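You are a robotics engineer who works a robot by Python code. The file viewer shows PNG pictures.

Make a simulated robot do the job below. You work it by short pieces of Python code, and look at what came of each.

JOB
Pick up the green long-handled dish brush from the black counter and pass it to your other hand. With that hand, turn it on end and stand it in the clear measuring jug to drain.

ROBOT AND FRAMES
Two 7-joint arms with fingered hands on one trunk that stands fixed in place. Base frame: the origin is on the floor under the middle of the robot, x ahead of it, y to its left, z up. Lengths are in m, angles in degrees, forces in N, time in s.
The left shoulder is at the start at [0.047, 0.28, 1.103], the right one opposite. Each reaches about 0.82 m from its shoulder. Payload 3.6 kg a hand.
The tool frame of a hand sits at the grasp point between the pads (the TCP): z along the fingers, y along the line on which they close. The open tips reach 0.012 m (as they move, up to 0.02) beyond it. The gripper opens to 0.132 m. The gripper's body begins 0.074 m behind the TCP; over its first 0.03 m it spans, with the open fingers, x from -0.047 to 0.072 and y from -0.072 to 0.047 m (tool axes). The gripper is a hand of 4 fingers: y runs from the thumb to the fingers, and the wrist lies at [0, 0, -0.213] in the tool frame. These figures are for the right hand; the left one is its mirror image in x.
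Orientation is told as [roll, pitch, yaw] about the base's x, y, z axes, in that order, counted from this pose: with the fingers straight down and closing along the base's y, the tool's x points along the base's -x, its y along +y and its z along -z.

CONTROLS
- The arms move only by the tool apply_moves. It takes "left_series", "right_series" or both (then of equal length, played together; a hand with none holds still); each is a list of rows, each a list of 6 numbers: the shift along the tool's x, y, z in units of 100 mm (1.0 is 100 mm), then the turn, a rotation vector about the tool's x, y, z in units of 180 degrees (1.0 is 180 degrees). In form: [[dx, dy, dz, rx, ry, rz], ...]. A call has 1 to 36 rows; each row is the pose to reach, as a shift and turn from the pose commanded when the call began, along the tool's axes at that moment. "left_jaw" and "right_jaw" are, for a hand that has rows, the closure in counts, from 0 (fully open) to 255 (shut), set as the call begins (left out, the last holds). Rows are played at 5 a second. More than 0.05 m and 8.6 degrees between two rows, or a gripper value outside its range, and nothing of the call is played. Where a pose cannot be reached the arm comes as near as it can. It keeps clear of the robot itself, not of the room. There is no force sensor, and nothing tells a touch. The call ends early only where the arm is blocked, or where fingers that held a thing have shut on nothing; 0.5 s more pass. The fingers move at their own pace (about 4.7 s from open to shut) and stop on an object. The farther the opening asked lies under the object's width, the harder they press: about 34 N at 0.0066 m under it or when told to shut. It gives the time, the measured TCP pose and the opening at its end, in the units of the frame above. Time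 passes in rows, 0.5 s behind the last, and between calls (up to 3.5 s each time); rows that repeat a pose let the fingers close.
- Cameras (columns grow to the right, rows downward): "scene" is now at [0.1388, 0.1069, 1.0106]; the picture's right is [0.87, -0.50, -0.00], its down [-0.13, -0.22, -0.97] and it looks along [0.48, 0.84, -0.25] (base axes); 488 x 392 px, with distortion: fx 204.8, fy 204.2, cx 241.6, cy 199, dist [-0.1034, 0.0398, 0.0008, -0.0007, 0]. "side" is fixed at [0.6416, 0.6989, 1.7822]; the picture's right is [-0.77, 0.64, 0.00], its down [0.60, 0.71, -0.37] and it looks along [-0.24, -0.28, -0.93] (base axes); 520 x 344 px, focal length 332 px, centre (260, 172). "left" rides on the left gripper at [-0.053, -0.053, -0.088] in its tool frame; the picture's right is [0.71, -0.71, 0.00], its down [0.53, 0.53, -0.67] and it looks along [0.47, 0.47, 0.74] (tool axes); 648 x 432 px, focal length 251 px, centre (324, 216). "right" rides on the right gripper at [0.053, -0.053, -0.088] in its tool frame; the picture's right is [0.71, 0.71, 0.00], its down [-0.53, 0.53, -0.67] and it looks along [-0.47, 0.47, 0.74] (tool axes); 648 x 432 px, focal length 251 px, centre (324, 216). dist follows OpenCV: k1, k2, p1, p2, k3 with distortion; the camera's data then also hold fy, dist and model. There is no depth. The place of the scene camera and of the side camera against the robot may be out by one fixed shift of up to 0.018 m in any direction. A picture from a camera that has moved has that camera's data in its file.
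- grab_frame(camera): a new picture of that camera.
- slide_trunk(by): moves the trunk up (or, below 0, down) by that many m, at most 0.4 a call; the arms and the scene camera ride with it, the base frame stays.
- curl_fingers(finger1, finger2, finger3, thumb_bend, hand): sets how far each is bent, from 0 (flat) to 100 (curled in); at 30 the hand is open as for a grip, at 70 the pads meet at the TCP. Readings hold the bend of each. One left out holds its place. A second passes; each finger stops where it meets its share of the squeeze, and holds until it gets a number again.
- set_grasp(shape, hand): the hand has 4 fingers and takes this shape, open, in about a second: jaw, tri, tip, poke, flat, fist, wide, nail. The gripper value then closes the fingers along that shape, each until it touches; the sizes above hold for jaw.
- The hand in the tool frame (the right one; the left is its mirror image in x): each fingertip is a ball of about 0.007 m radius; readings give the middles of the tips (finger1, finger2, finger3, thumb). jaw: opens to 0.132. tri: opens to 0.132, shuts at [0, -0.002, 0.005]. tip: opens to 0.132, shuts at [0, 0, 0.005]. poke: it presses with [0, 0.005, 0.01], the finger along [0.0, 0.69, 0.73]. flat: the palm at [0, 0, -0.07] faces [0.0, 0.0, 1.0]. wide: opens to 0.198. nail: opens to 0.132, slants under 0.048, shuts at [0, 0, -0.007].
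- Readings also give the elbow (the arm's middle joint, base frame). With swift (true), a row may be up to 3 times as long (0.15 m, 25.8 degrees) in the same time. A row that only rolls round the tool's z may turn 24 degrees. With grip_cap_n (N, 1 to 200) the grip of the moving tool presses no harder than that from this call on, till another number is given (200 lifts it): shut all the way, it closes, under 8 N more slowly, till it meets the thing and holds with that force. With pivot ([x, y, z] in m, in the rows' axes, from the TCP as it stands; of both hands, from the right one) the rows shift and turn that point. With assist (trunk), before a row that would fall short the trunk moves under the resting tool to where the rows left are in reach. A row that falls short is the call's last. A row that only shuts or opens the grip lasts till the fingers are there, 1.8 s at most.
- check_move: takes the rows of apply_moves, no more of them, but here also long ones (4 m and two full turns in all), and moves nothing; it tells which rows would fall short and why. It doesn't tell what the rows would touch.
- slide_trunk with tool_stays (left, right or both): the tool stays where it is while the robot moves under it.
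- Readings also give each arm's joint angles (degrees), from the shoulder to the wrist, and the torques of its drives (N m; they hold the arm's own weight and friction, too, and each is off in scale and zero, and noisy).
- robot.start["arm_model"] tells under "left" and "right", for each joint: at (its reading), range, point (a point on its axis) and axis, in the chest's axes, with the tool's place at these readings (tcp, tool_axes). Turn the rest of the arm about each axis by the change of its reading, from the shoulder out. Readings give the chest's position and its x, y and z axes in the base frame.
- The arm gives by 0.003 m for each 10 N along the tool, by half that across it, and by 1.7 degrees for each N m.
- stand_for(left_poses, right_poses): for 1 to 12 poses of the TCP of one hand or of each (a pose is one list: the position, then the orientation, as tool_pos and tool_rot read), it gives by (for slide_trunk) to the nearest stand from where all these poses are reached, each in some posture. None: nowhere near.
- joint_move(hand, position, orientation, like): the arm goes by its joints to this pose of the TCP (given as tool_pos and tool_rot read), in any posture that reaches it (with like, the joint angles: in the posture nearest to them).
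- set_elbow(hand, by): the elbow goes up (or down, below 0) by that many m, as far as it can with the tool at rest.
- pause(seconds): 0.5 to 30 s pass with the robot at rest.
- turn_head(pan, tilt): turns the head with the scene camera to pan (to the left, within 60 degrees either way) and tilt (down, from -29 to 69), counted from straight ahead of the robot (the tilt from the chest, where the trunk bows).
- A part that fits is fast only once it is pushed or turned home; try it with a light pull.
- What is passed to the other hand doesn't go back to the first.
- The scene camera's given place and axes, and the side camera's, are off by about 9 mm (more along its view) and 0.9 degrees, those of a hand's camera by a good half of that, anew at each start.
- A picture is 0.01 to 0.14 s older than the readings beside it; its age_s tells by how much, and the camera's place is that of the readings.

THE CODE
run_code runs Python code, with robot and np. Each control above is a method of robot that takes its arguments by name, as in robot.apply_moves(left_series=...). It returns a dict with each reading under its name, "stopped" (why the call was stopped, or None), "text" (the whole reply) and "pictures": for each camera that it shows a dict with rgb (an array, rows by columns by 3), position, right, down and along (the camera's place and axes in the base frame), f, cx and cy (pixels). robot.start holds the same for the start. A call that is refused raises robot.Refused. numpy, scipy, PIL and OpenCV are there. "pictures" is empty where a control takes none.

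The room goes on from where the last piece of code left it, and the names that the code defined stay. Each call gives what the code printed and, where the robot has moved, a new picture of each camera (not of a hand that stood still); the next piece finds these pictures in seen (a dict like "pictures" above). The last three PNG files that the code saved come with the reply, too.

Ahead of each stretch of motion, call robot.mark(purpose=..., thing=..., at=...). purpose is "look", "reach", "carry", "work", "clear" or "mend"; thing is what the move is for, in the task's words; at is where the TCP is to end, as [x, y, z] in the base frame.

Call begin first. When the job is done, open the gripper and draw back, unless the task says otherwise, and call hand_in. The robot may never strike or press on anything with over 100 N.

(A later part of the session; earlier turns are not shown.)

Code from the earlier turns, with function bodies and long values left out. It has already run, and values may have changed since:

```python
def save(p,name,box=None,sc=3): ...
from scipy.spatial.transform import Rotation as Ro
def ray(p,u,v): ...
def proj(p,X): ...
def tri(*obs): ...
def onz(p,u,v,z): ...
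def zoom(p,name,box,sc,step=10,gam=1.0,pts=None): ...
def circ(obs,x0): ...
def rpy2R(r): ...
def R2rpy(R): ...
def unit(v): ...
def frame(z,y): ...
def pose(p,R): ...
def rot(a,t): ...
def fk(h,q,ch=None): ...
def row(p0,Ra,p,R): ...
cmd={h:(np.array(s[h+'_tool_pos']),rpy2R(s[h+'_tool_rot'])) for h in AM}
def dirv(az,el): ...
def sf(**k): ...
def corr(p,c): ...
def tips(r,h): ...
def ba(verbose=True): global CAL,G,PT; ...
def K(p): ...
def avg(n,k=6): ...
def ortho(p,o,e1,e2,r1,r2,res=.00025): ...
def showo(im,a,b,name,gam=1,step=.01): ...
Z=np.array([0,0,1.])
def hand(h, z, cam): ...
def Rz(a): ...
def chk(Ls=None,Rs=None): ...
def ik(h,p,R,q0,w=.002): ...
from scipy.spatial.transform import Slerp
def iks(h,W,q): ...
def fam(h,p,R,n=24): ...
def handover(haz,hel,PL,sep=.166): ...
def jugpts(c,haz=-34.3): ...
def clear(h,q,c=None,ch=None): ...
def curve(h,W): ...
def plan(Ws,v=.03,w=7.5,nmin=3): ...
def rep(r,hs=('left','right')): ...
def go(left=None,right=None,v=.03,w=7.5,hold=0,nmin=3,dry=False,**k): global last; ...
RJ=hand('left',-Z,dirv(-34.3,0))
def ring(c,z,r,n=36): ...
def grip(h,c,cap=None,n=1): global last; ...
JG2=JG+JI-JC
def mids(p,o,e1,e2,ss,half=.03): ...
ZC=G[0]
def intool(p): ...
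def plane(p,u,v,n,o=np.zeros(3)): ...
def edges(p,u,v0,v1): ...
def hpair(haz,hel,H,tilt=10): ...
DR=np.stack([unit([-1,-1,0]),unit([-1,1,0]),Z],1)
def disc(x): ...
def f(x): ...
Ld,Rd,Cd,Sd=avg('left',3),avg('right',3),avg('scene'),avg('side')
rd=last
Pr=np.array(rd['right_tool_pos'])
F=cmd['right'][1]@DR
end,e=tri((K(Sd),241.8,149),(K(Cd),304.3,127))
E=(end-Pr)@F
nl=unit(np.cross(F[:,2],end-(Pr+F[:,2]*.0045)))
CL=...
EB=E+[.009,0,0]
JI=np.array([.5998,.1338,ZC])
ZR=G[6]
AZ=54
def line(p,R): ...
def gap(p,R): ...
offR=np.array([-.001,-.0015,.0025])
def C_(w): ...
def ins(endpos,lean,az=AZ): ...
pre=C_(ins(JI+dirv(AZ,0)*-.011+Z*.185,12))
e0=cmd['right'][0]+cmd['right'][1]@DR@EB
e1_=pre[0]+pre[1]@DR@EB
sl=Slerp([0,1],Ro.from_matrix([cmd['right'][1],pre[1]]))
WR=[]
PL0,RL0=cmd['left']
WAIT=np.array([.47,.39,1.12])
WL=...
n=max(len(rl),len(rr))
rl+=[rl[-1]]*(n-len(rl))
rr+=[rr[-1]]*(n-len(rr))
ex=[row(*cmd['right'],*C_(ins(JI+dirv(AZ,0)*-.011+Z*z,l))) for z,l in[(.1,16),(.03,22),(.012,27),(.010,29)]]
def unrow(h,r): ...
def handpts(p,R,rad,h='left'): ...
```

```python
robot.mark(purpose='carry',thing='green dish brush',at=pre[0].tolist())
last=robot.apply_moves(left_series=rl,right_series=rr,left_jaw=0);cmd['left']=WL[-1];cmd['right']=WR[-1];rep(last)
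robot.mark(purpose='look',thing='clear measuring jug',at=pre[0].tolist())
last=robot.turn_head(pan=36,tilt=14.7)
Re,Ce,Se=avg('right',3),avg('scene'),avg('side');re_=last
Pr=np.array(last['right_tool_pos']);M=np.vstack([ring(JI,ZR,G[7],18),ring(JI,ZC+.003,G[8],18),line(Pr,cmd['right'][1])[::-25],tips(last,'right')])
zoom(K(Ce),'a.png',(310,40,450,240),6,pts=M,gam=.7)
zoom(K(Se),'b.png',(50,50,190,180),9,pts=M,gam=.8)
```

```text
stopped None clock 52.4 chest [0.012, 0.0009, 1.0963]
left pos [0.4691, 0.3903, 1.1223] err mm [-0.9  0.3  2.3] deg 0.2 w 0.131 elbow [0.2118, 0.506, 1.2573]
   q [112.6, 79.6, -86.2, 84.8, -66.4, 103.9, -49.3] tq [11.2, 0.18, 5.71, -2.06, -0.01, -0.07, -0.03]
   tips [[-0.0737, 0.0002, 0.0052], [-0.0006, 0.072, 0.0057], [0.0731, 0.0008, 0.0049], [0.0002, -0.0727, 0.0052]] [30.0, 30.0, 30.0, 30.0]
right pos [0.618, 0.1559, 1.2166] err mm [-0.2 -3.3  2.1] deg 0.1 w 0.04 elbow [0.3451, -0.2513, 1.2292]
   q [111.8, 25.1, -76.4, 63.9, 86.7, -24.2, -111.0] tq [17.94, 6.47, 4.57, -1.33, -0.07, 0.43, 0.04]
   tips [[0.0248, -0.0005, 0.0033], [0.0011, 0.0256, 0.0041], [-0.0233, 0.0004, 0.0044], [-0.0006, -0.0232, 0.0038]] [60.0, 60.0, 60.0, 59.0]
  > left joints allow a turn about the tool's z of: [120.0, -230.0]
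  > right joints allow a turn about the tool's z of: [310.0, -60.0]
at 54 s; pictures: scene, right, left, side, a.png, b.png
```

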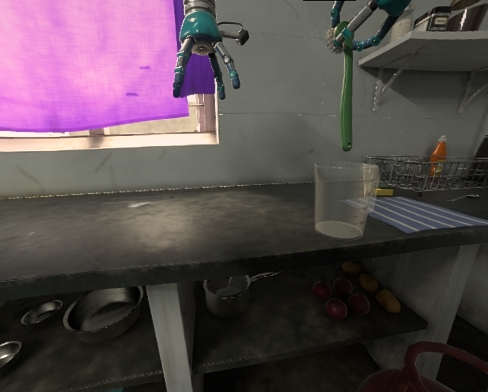

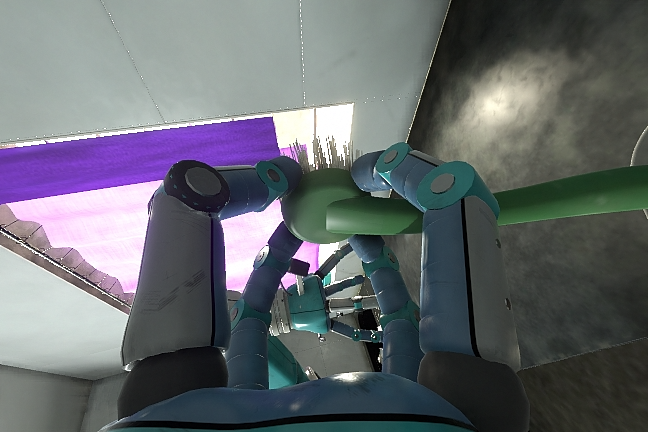

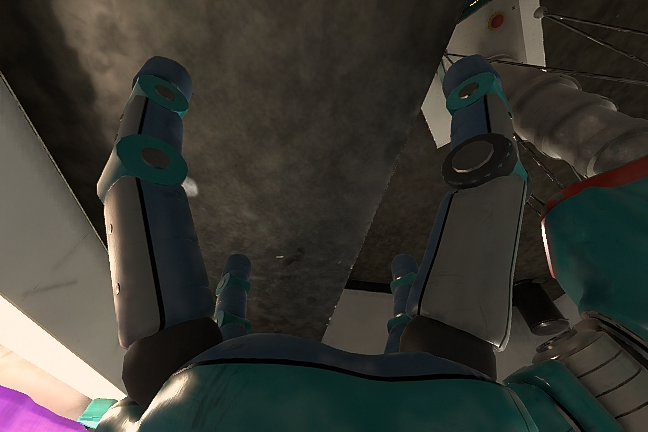

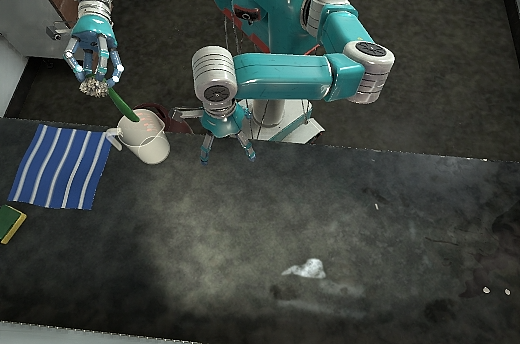

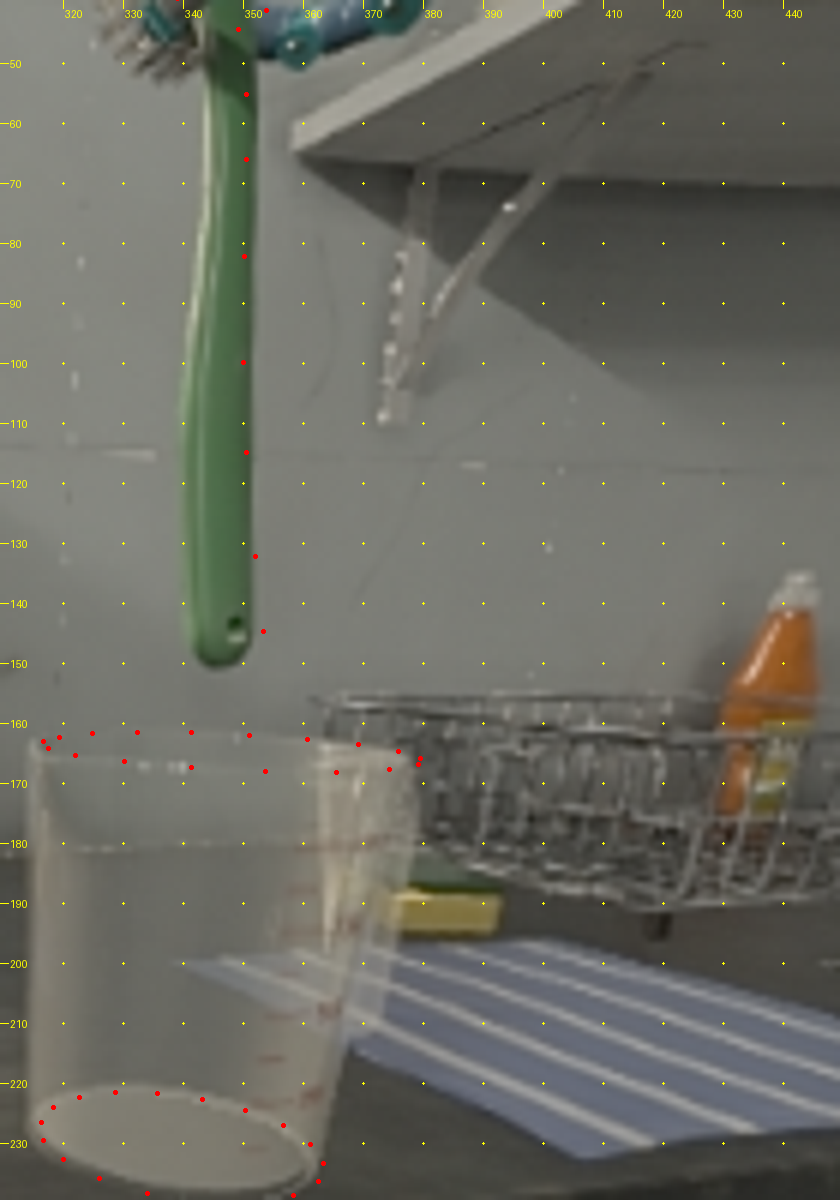

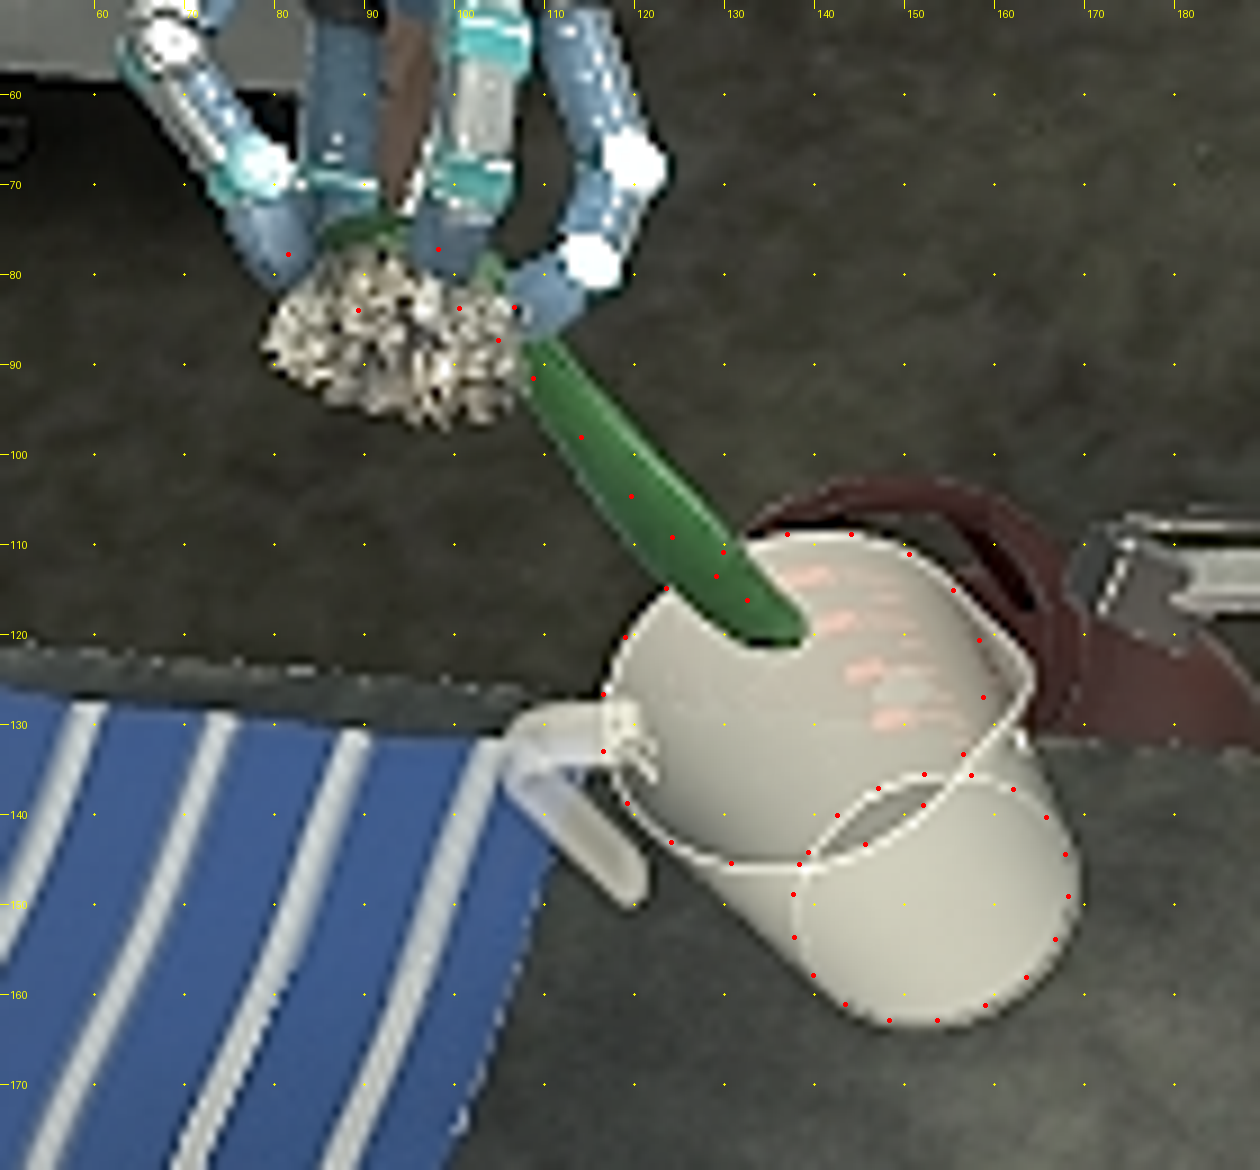

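```python
def KC(p):
    q=K(p);q['cx']=q['cx']-1.5;q['cy']=q['cy']-.5;return q
def update(X,P,R):
    global EB,CL
    new=(X-P)@R;old=DR@EB;c=np.array([0,0,.0045]);ax=np.cross(unit(old-c),unit(new-c));Q=Ro.from_rotvec(ax).as_matrix()
    print('measured',(new@DR).round(4),'turned by',np.degrees(np.linalg.norm(ax)).round(1),'length',np.linalg.norm(new-c).round(4),np.linalg.norm(old-c).round(4))
    CL=((CL@DR.T-c)@Q.T+c)@DR;EB=(Q@(old-c)+c)@DR
X,e=tri((KC(Ce),346.3,145.5),(K(Se),134.3,117.3));print(X,e,(X-JI).round(4))
update(X,Pr,cmd['right'][1])
offR=np.array([-.0005,-.002,.0022])
W=[C_(ins(JI+dirv(AZ,0)*-.011+Z*z,l)) for z,l in[(.11,16),(.05,21),(.021,24)]]
print([round(gap(w[0]+offR,w[1]),4) for w in W])
robot.mark(purpose='carry',thing='green dish brush',at=W[-1][0].tolist())
go(right=W,v=.018)
def look():
    global Rf,Cf,Sf,Pr
    Rf,Cf,Sf=avg('right',3),avg('scene'),avg('side')
    Pr=np.array(last['right_tool_pos']);M=np.vstack([ring(JI,ZR,G[7],18),ring(JI,ZC+.003,G[8],18),line(Pr,cmd['right'][1])[::-25],tips(last,'right')])
    zoom(KC(Cf),'a.png',(280,110,410,250),8,pts=M,gam=.7)
    zoom(K(Sf),'b.png',(90,90,190,190),11,pts=M,gam=.8)
    zoom(K(Rf),'c.png',(260,110,648,400),3.6,step=20,pts=M,gam=.7)
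look()
```

```text
[0.5924 0.1325 1.0027] [0.0022, 0.0022] [-0.0074 -0.0013  0.1831]
measured [-0.2153  0.0029  0.0222] turned by 2.2 length 0.216 0.2159
[np.float64(0.0483), np.float64(0.0258), np.float64(0.0117)]
14 rows; every row is in reach
stopped None clock 56.9 chest [0.0125, -0.0004, 1.0971]
right pos [0.6429, 0.1937, 1.0389] err mm [-0.2 -1.   1.1] deg 0.2 w 0.0399 elbow [0.3492, -0.1819, 1.1435]
   q [101.4, 8.4, -78.6, 45.6, 92.9, -27.6, -129.0] tq [20.22, 7.65, 3.49, -0.57, -0.14, 0.5, 0.1]
   tips [[0.0248, -0.0005, 0.0033], [0.0011, 0.0256, 0.0041], [-0.0233, 0.0004, 0.0044], [-0.0006, -0.0232, 0.0038]] [60.0, 60.0, 60.0, 59.0]
  > right joints allow a turn about the tool's z of: [320.0, -40.0]
at 57 s; pictures: scene, right, side, a.png, b.png, c.png
```

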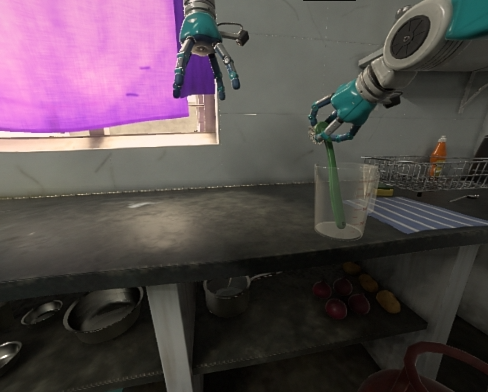

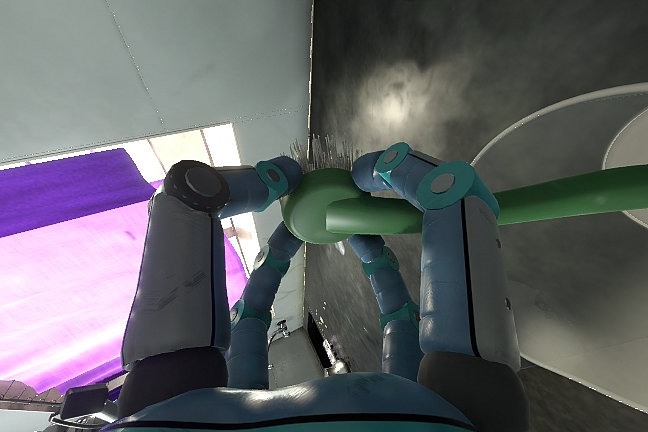

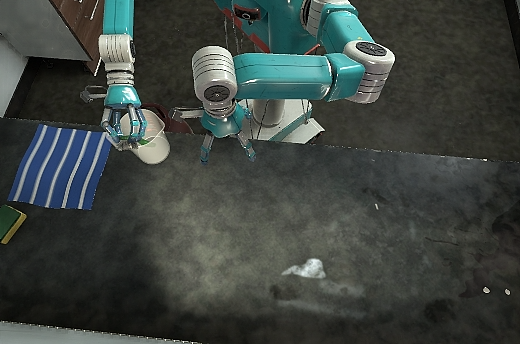

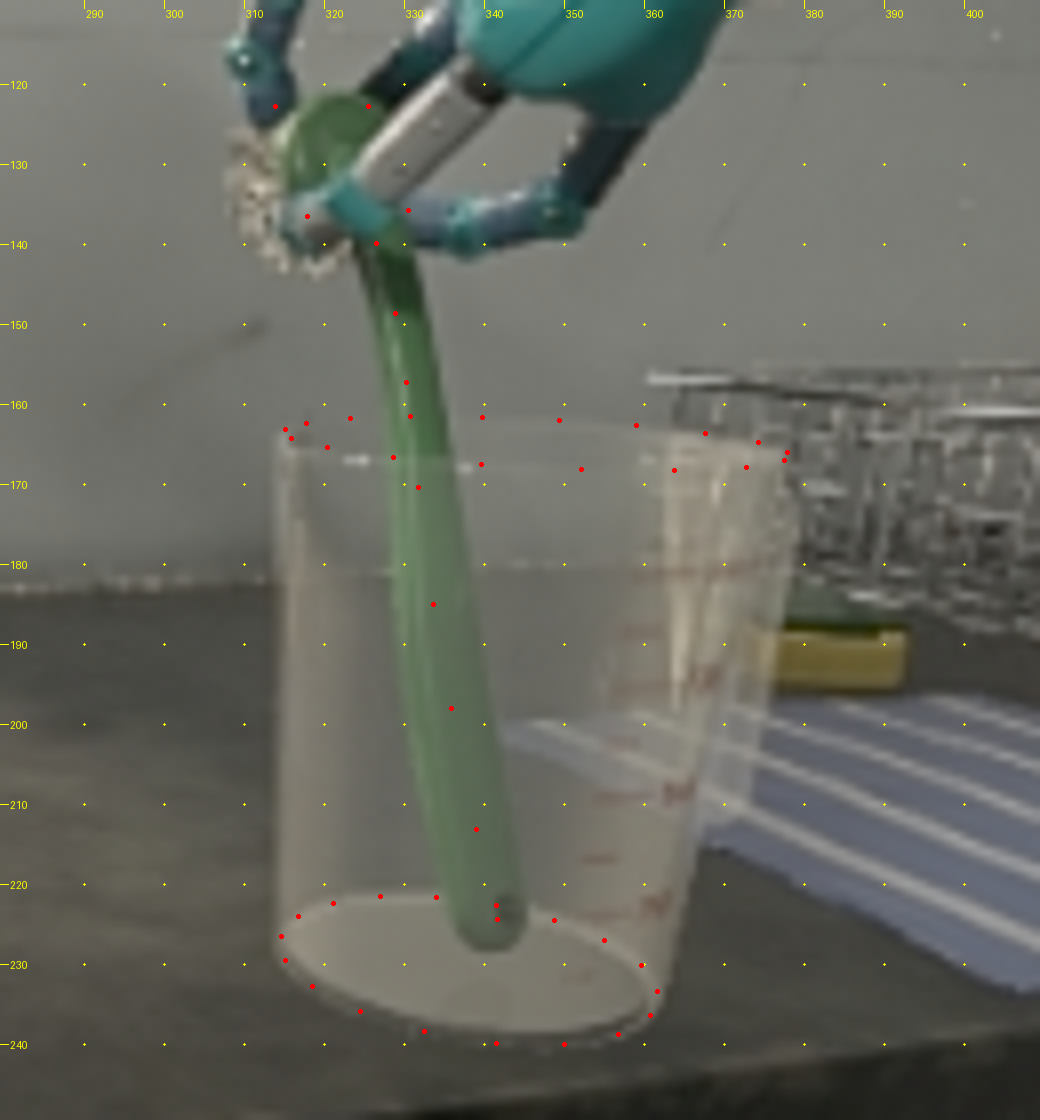

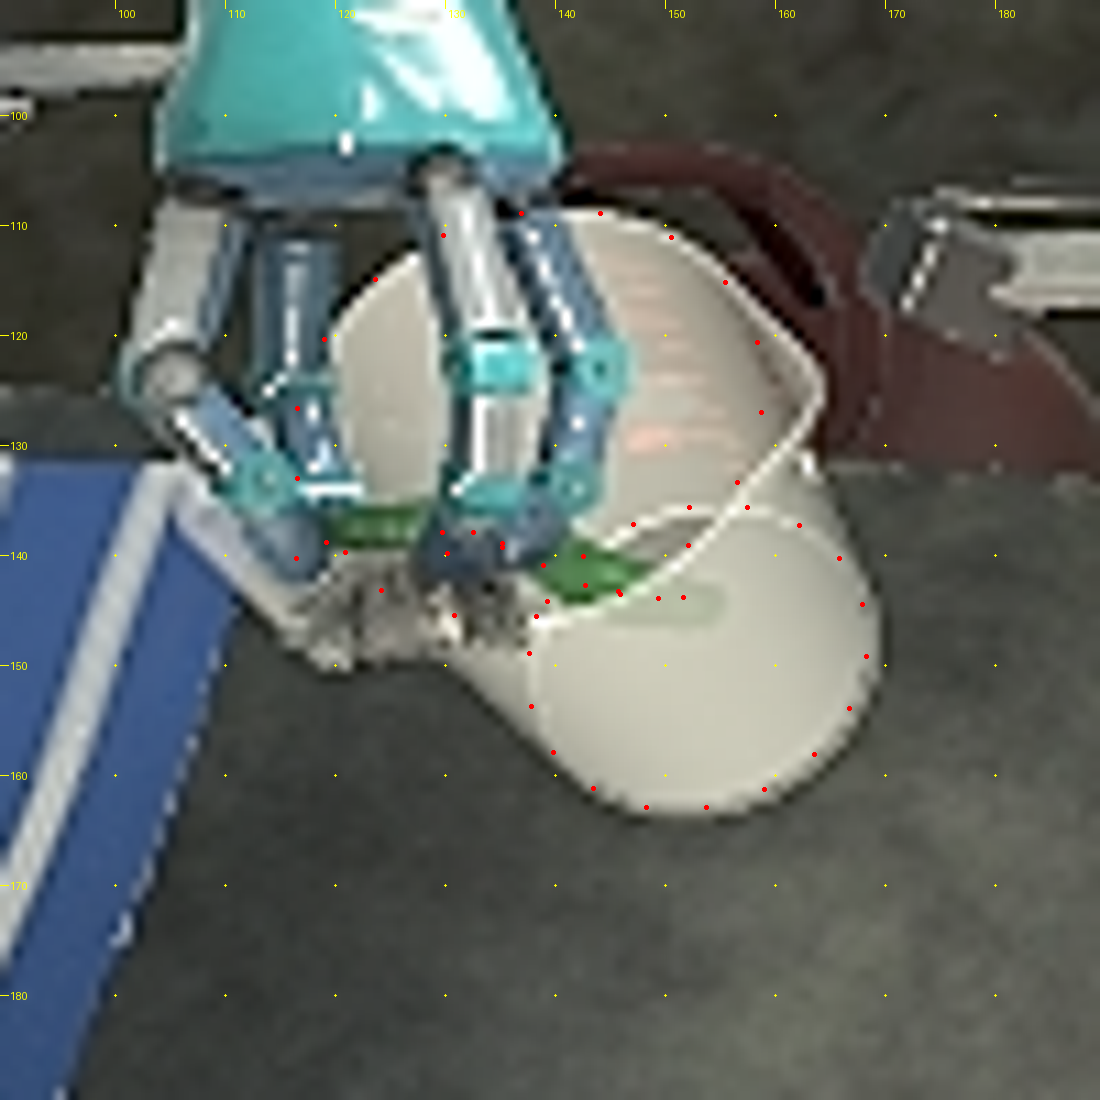

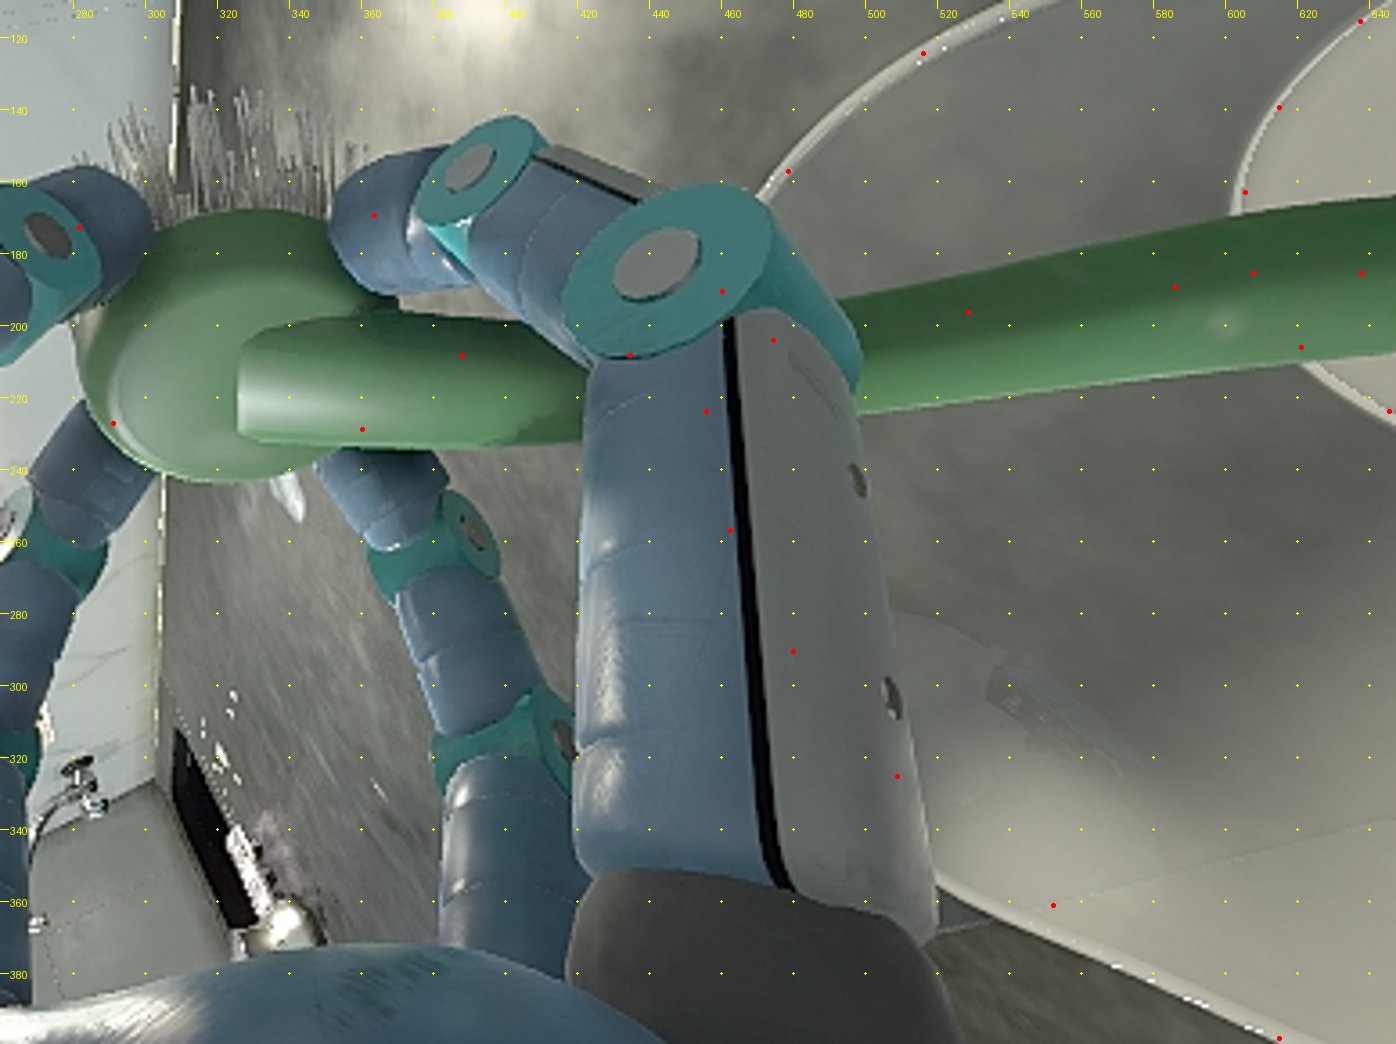

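```python
offR=np.array([-.0004,-.0015,.0015])
for l in [27.25,26.75,26.25,25.5]:
    W=[C_(ins(JI+dirv(AZ,0)*-.011+Z*.014,l))]
    if robot.check_move(**plan({'right':W},.006,2))['text'].startswith('every'):break
print(l,gap(W[0][0]+offR,W[0][1]))
robot.mark(purpose='carry',thing='green dish brush',at=W[-1][0].tolist())
r=go(right=W,v=.006,w=2)
if r and r['stopped'] is None:
    Cpre=avg('scene')
    robot.mark(purpose='clear',thing='green dish brush',at=W[-1][0].tolist())
    grip('right',105)
look()
```

```text
27.25 0.001518409214296336
4 rows; every row is in reach
stopped None clock 58.2 chest [0.0125, -0.0004, 1.0971]
right pos [0.6491, 0.2019, 1.0272] err mm [-0.5 -1.4  0.8] deg 0.3 w 0.0399 elbow [0.3363, -0.1498, 1.1356]
   q [101.3, 1.8, -74.0, 33.1, 98.3, -33.0, -140.7] tq [19.56, 6.93, 2.41, -0.24, -0.11, 0.37, 0.09]
   tips [[0.0248, -0.0005, 0.0033], [0.0011, 0.0256, 0.0041], [-0.0233, 0.0004, 0.0044], [-0.0006, -0.0232, 0.0038]] [60.0, 60.0, 60.0, 59.0]
  > right joints allow a turn about the tool's z of: [190.0, -30.0]
stopped None clock 59.9 chest [0.0125, -0.0004, 1.0971]
right pos [0.6491, 0.2019, 1.0272] err mm [-0.5 -1.4  0.8] deg 0.2 w 0.0764 elbow [0.3388, -0.1513, 1.1336]
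   q [101.3, 1.8, -74.1, 33.2, 98.3, -32.9, -140.6] tq [18.71, 6.89, 2.69, -0.25, -0.08, 0.36, 0.09]
   tips [[0.0447, 0.0004, 0.0046], [0.0001, 0.0451, 0.0051], [-0.0444, -0.0003, 0.0053], [0.0002, -0.0445, 0.005]] [47.0, 47.0, 47.0, 46.0]
  > right joints allow a turn about the tool's z of: [190.0, -30.0]
at 60 s; pictures: scene, right, side, a.png, b.png, c.png
```

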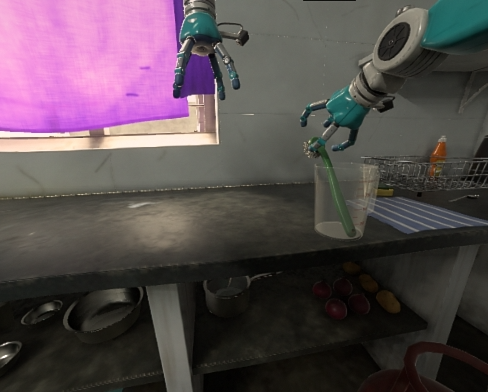

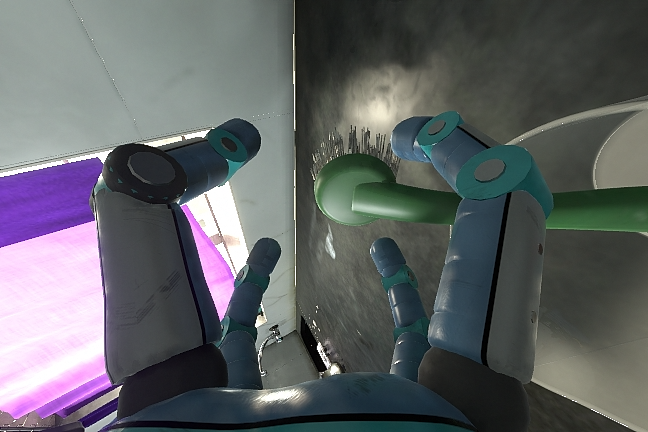

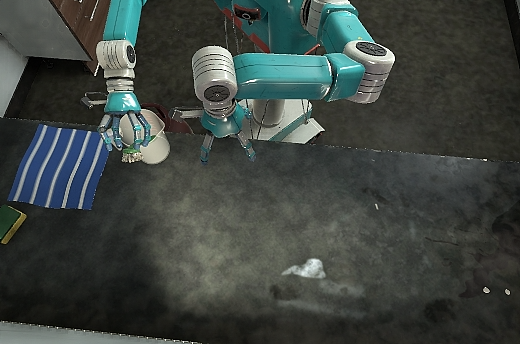

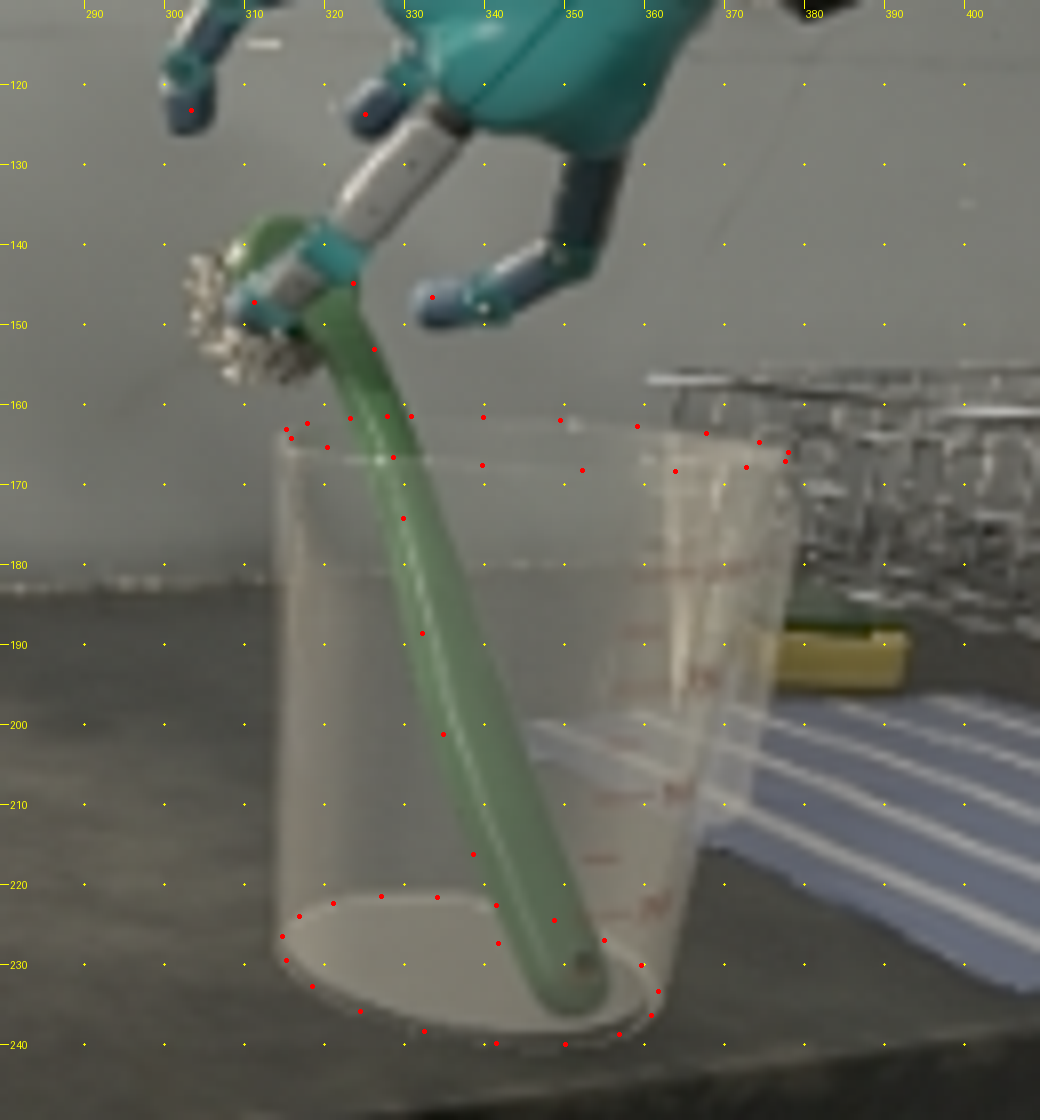

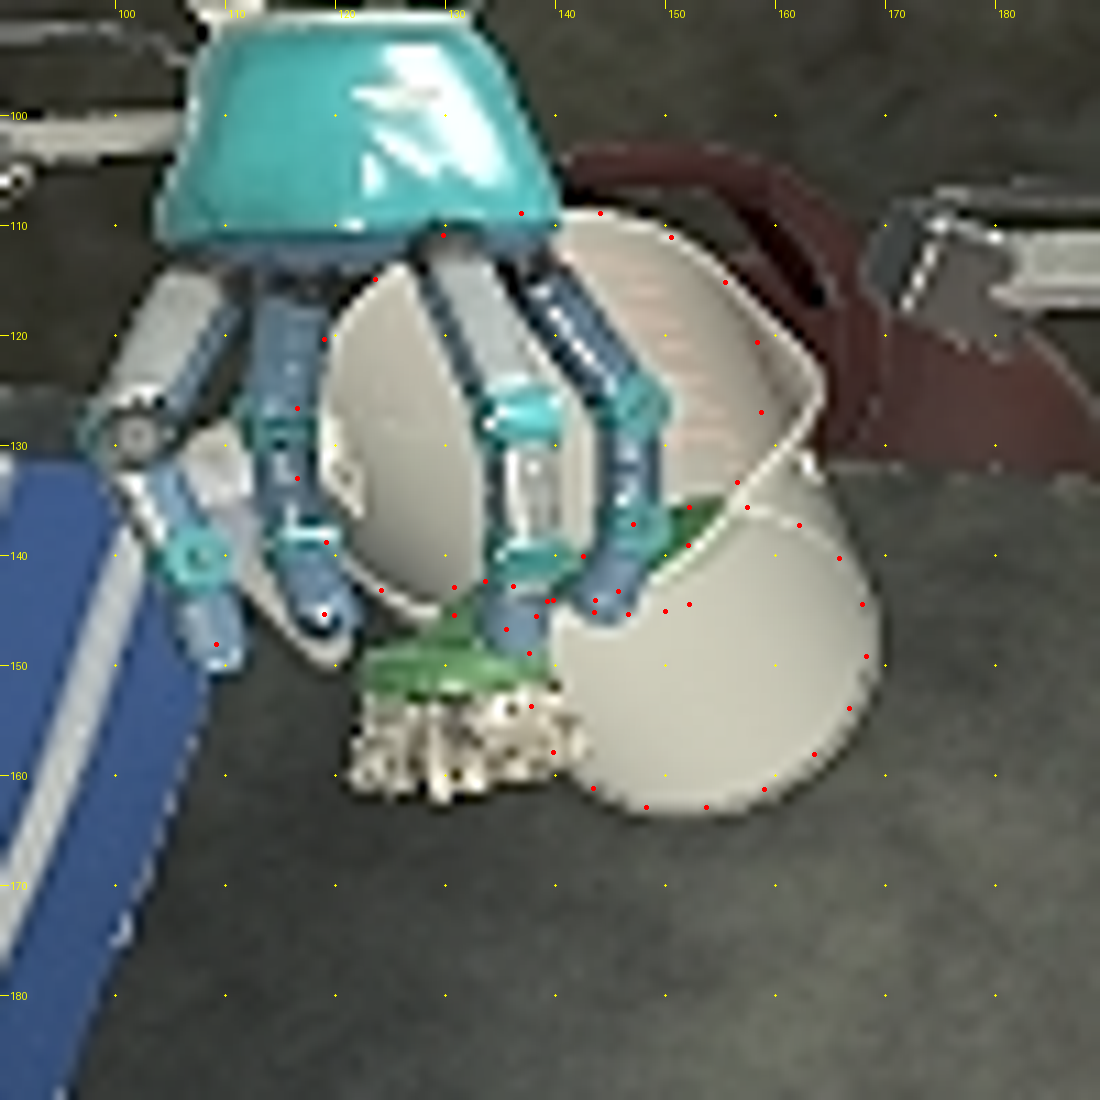

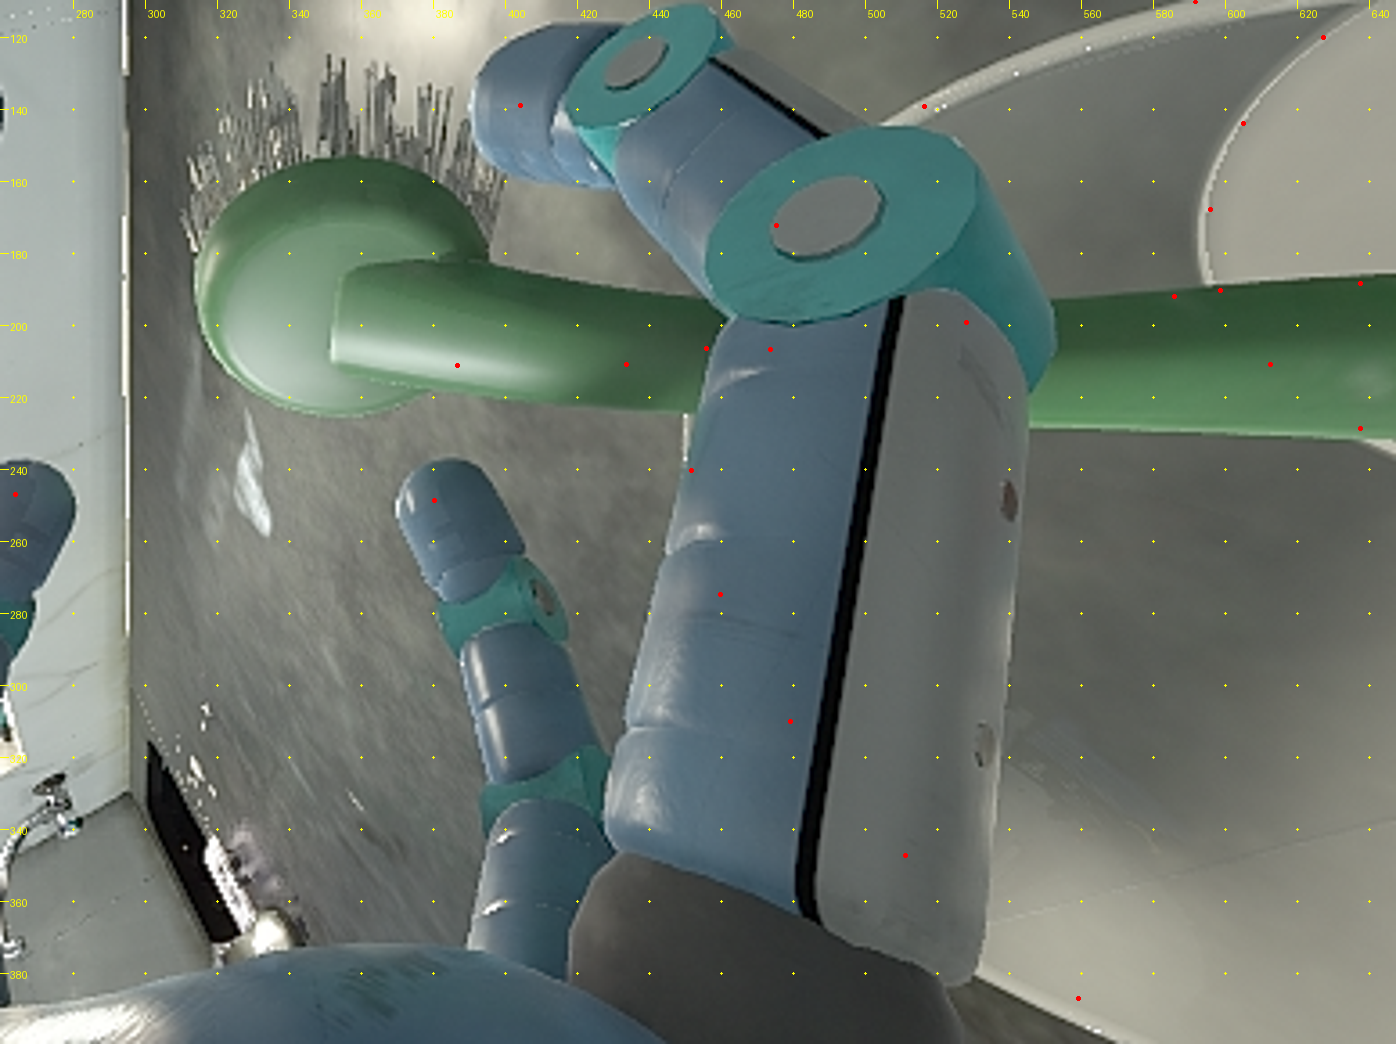

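```python
PR0,RR0=cmd['right']
WR=[(PR0-RR0[:,2]*.06+Z*.005,RR0),(np.array([.50,-.14,1.12]),Rz(-25)@RR0)]
tgt=JG2+Z*.037
WL=[(JG2+[-.008,.014,.105],RJ),(tgt,RJ)]
rr=plan({'right':WR},.035,7)['right_series'];rl=[[0]*6]*6+plan({'left':WL},.028,7)['left_series']
n=max(len(rl),len(rr));print(len(rl),len(rr));rl+=[rl[-1]]*(n-len(rl));rr+=[rr[-1]]*(n-len(rr))
t=robot.check_move(left_series=rl,right_series=rr)['text'];print(t)
Hd,e=tri((KC(Cf),315.5,144),(K(Sf),130.5,151),(K(Rf),353.5,190));print(Hd,e,np.degrees(np.arctan2(*(Hd-JI)[[1,0]])))
print('left-head',[round(float(np.linalg.norm(handpts(*unrow('left',a),.073)-Hd,axis=1).min()),3) for a in rl])
print('right-jug',[round(float(np.linalg.norm(handpts(*unrow('right',a),.073,'right')[:,None]-jugpts(JI)[None],axis=2).min()),3) for a in rr])
print('hands',[round(float(np.linalg.norm(handpts(*unrow('right',b),.073,'right')[:,None]-handpts(*unrow('left',a),.073)[None],axis=2).min()),3) for a,b in zip(rl,rr)])
```

```text
28 16
every row is in reach
left fingertips at the last pose, as now bent (base frame): [[0.671, 0.147, 0.99], [0.586, 0.204, 0.99], [0.528, 0.12, 0.99], [0.613, 0.062, 0.99]]
right fingertips at the last pose, as now bent (base frame): [[0.504, -0.176, 1.092], [0.472, -0.12, 1.092], [0.502, -0.103, 1.146], [0.533, -0.159, 1.146]]
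[0.6518 0.2102 1.0035] [0.001, 0.001, 0.0009] 55.759689803429396
left-head [0.229, 0.229, 0.229, 0.229, 0.229, 0.229, 0.226, 0.219, 0.207, 0.191, 0.175, 0.158, 0.139, 0.123, 0.109, 0.098, 0.089, 0.083, 0.079, 0.077, 0.075, 0.074, 0.071, 0.066, 0.064, 0.065, 0.065, 0.065]
right-jug [0.025, 0.028, 0.041, 0.054, 0.062, 0.071, 0.081, 0.096, 0.114, 0.136, 0.159, 0.184, 0.209, 0.229, 0.241, 0.246, 0.246, 0.246, 0.246, 0.246, 0.246, 0.246, 0.246, 0.246, 0.246, 0.246, 0.246, 0.246]
hands [0.159, 0.155, 0.15, 0.152, 0.162, 0.176, 0.191, 0.202, 0.21, 0.216, 0.221, 0.231, 0.243, 0.251, 0.251, 0.243, 0.233, 0.224, 0.218, 0.212, 0.209, 0.207, 0.207, 0.212, 0.218, 0.223, 0.226, 0.227]
at 60 s; pictures: scene, side
```

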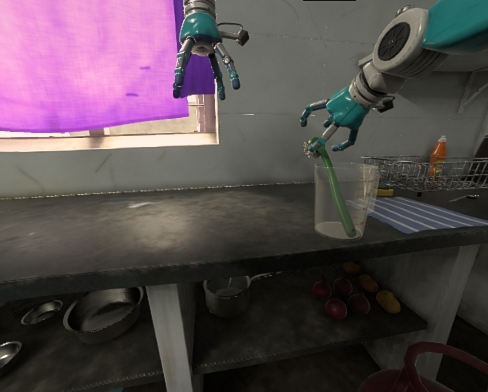

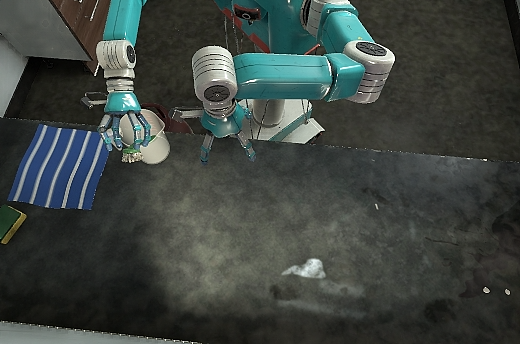

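```python
robot.mark(purpose='reach',thing='clear measuring jug',at=tgt.tolist())
last=robot.apply_moves(left_series=rl,right_series=rr,right_jaw=0);cmd['left']=WL[-1];cmd['right']=WR[-1];rep(last)
Lh,Ch,Sh=avg('left',3),avg('scene'),avg('side')
M=np.vstack([ring(JI,ZR,G[7],24),ring(JI,ZC+.003,G[8],24),tips(last,'left')])
zoom(K(Lh),'a.png',(60,20,500,320),3.3,step=20,pts=M,gam=.8)
zoom(KC(Ch),'b.png',(280,90,410,250),7,pts=M,gam=.7)
zoom(K(Sh),'c.png',(90,90,190,190),10,pts=M,gam=.8)
```

```text
stopped None clock 65.8 chest [0.0121, -0.0008, 1.0962]
left pos [0.6003, 0.1322, 0.9954] err mm [-0.5 -1.6  1.5] deg 0.2 w 0.131 elbow [0.357, 0.2906, 1.1937]
   q [105.3, 29.8, -88.3, 47.5, -70.3, 91.0, -41.3] tq [16.5, 5.24, 4.48, -1.6, -0.02, -0.1, -0.02]
   tips [[-0.0737, 0.0002, 0.0052], [-0.0006, 0.072, 0.0057], [0.0731, 0.0008, 0.0049], [0.0002, -0.0727, 0.0052]] [30.0, 30.0, 30.0, 30.0]
right pos [0.4975, -0.1407, 1.1226] err mm [-2.5 -0.7  2.6] deg 0.3 w 0.1308 elbow [0.2262, -0.4957, 1.2573]
   q [111.9, 76.4, -85.6, 128.2, 64.6, -47.7, -68.8] tq [12.03, 1.21, 4.27, -1.74, -0.4, 0.09, 0.07]
   tips [[0.073, -0.0006, 0.0048], [0.0004, 0.0726, 0.0052], [-0.0727, 0.001, 0.0052], [0.0, -0.073, 0.005]] [30.0, 30.0, 30.0, 31.0]
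  > left joints allow a turn about the tool's z of: [130.0, -220.0]
  > right joints allow a turn about the tool's z of: [290.0, -110.0]
at 66 s; pictures: scene, right, left, side, a.png, b.png, c.png
```

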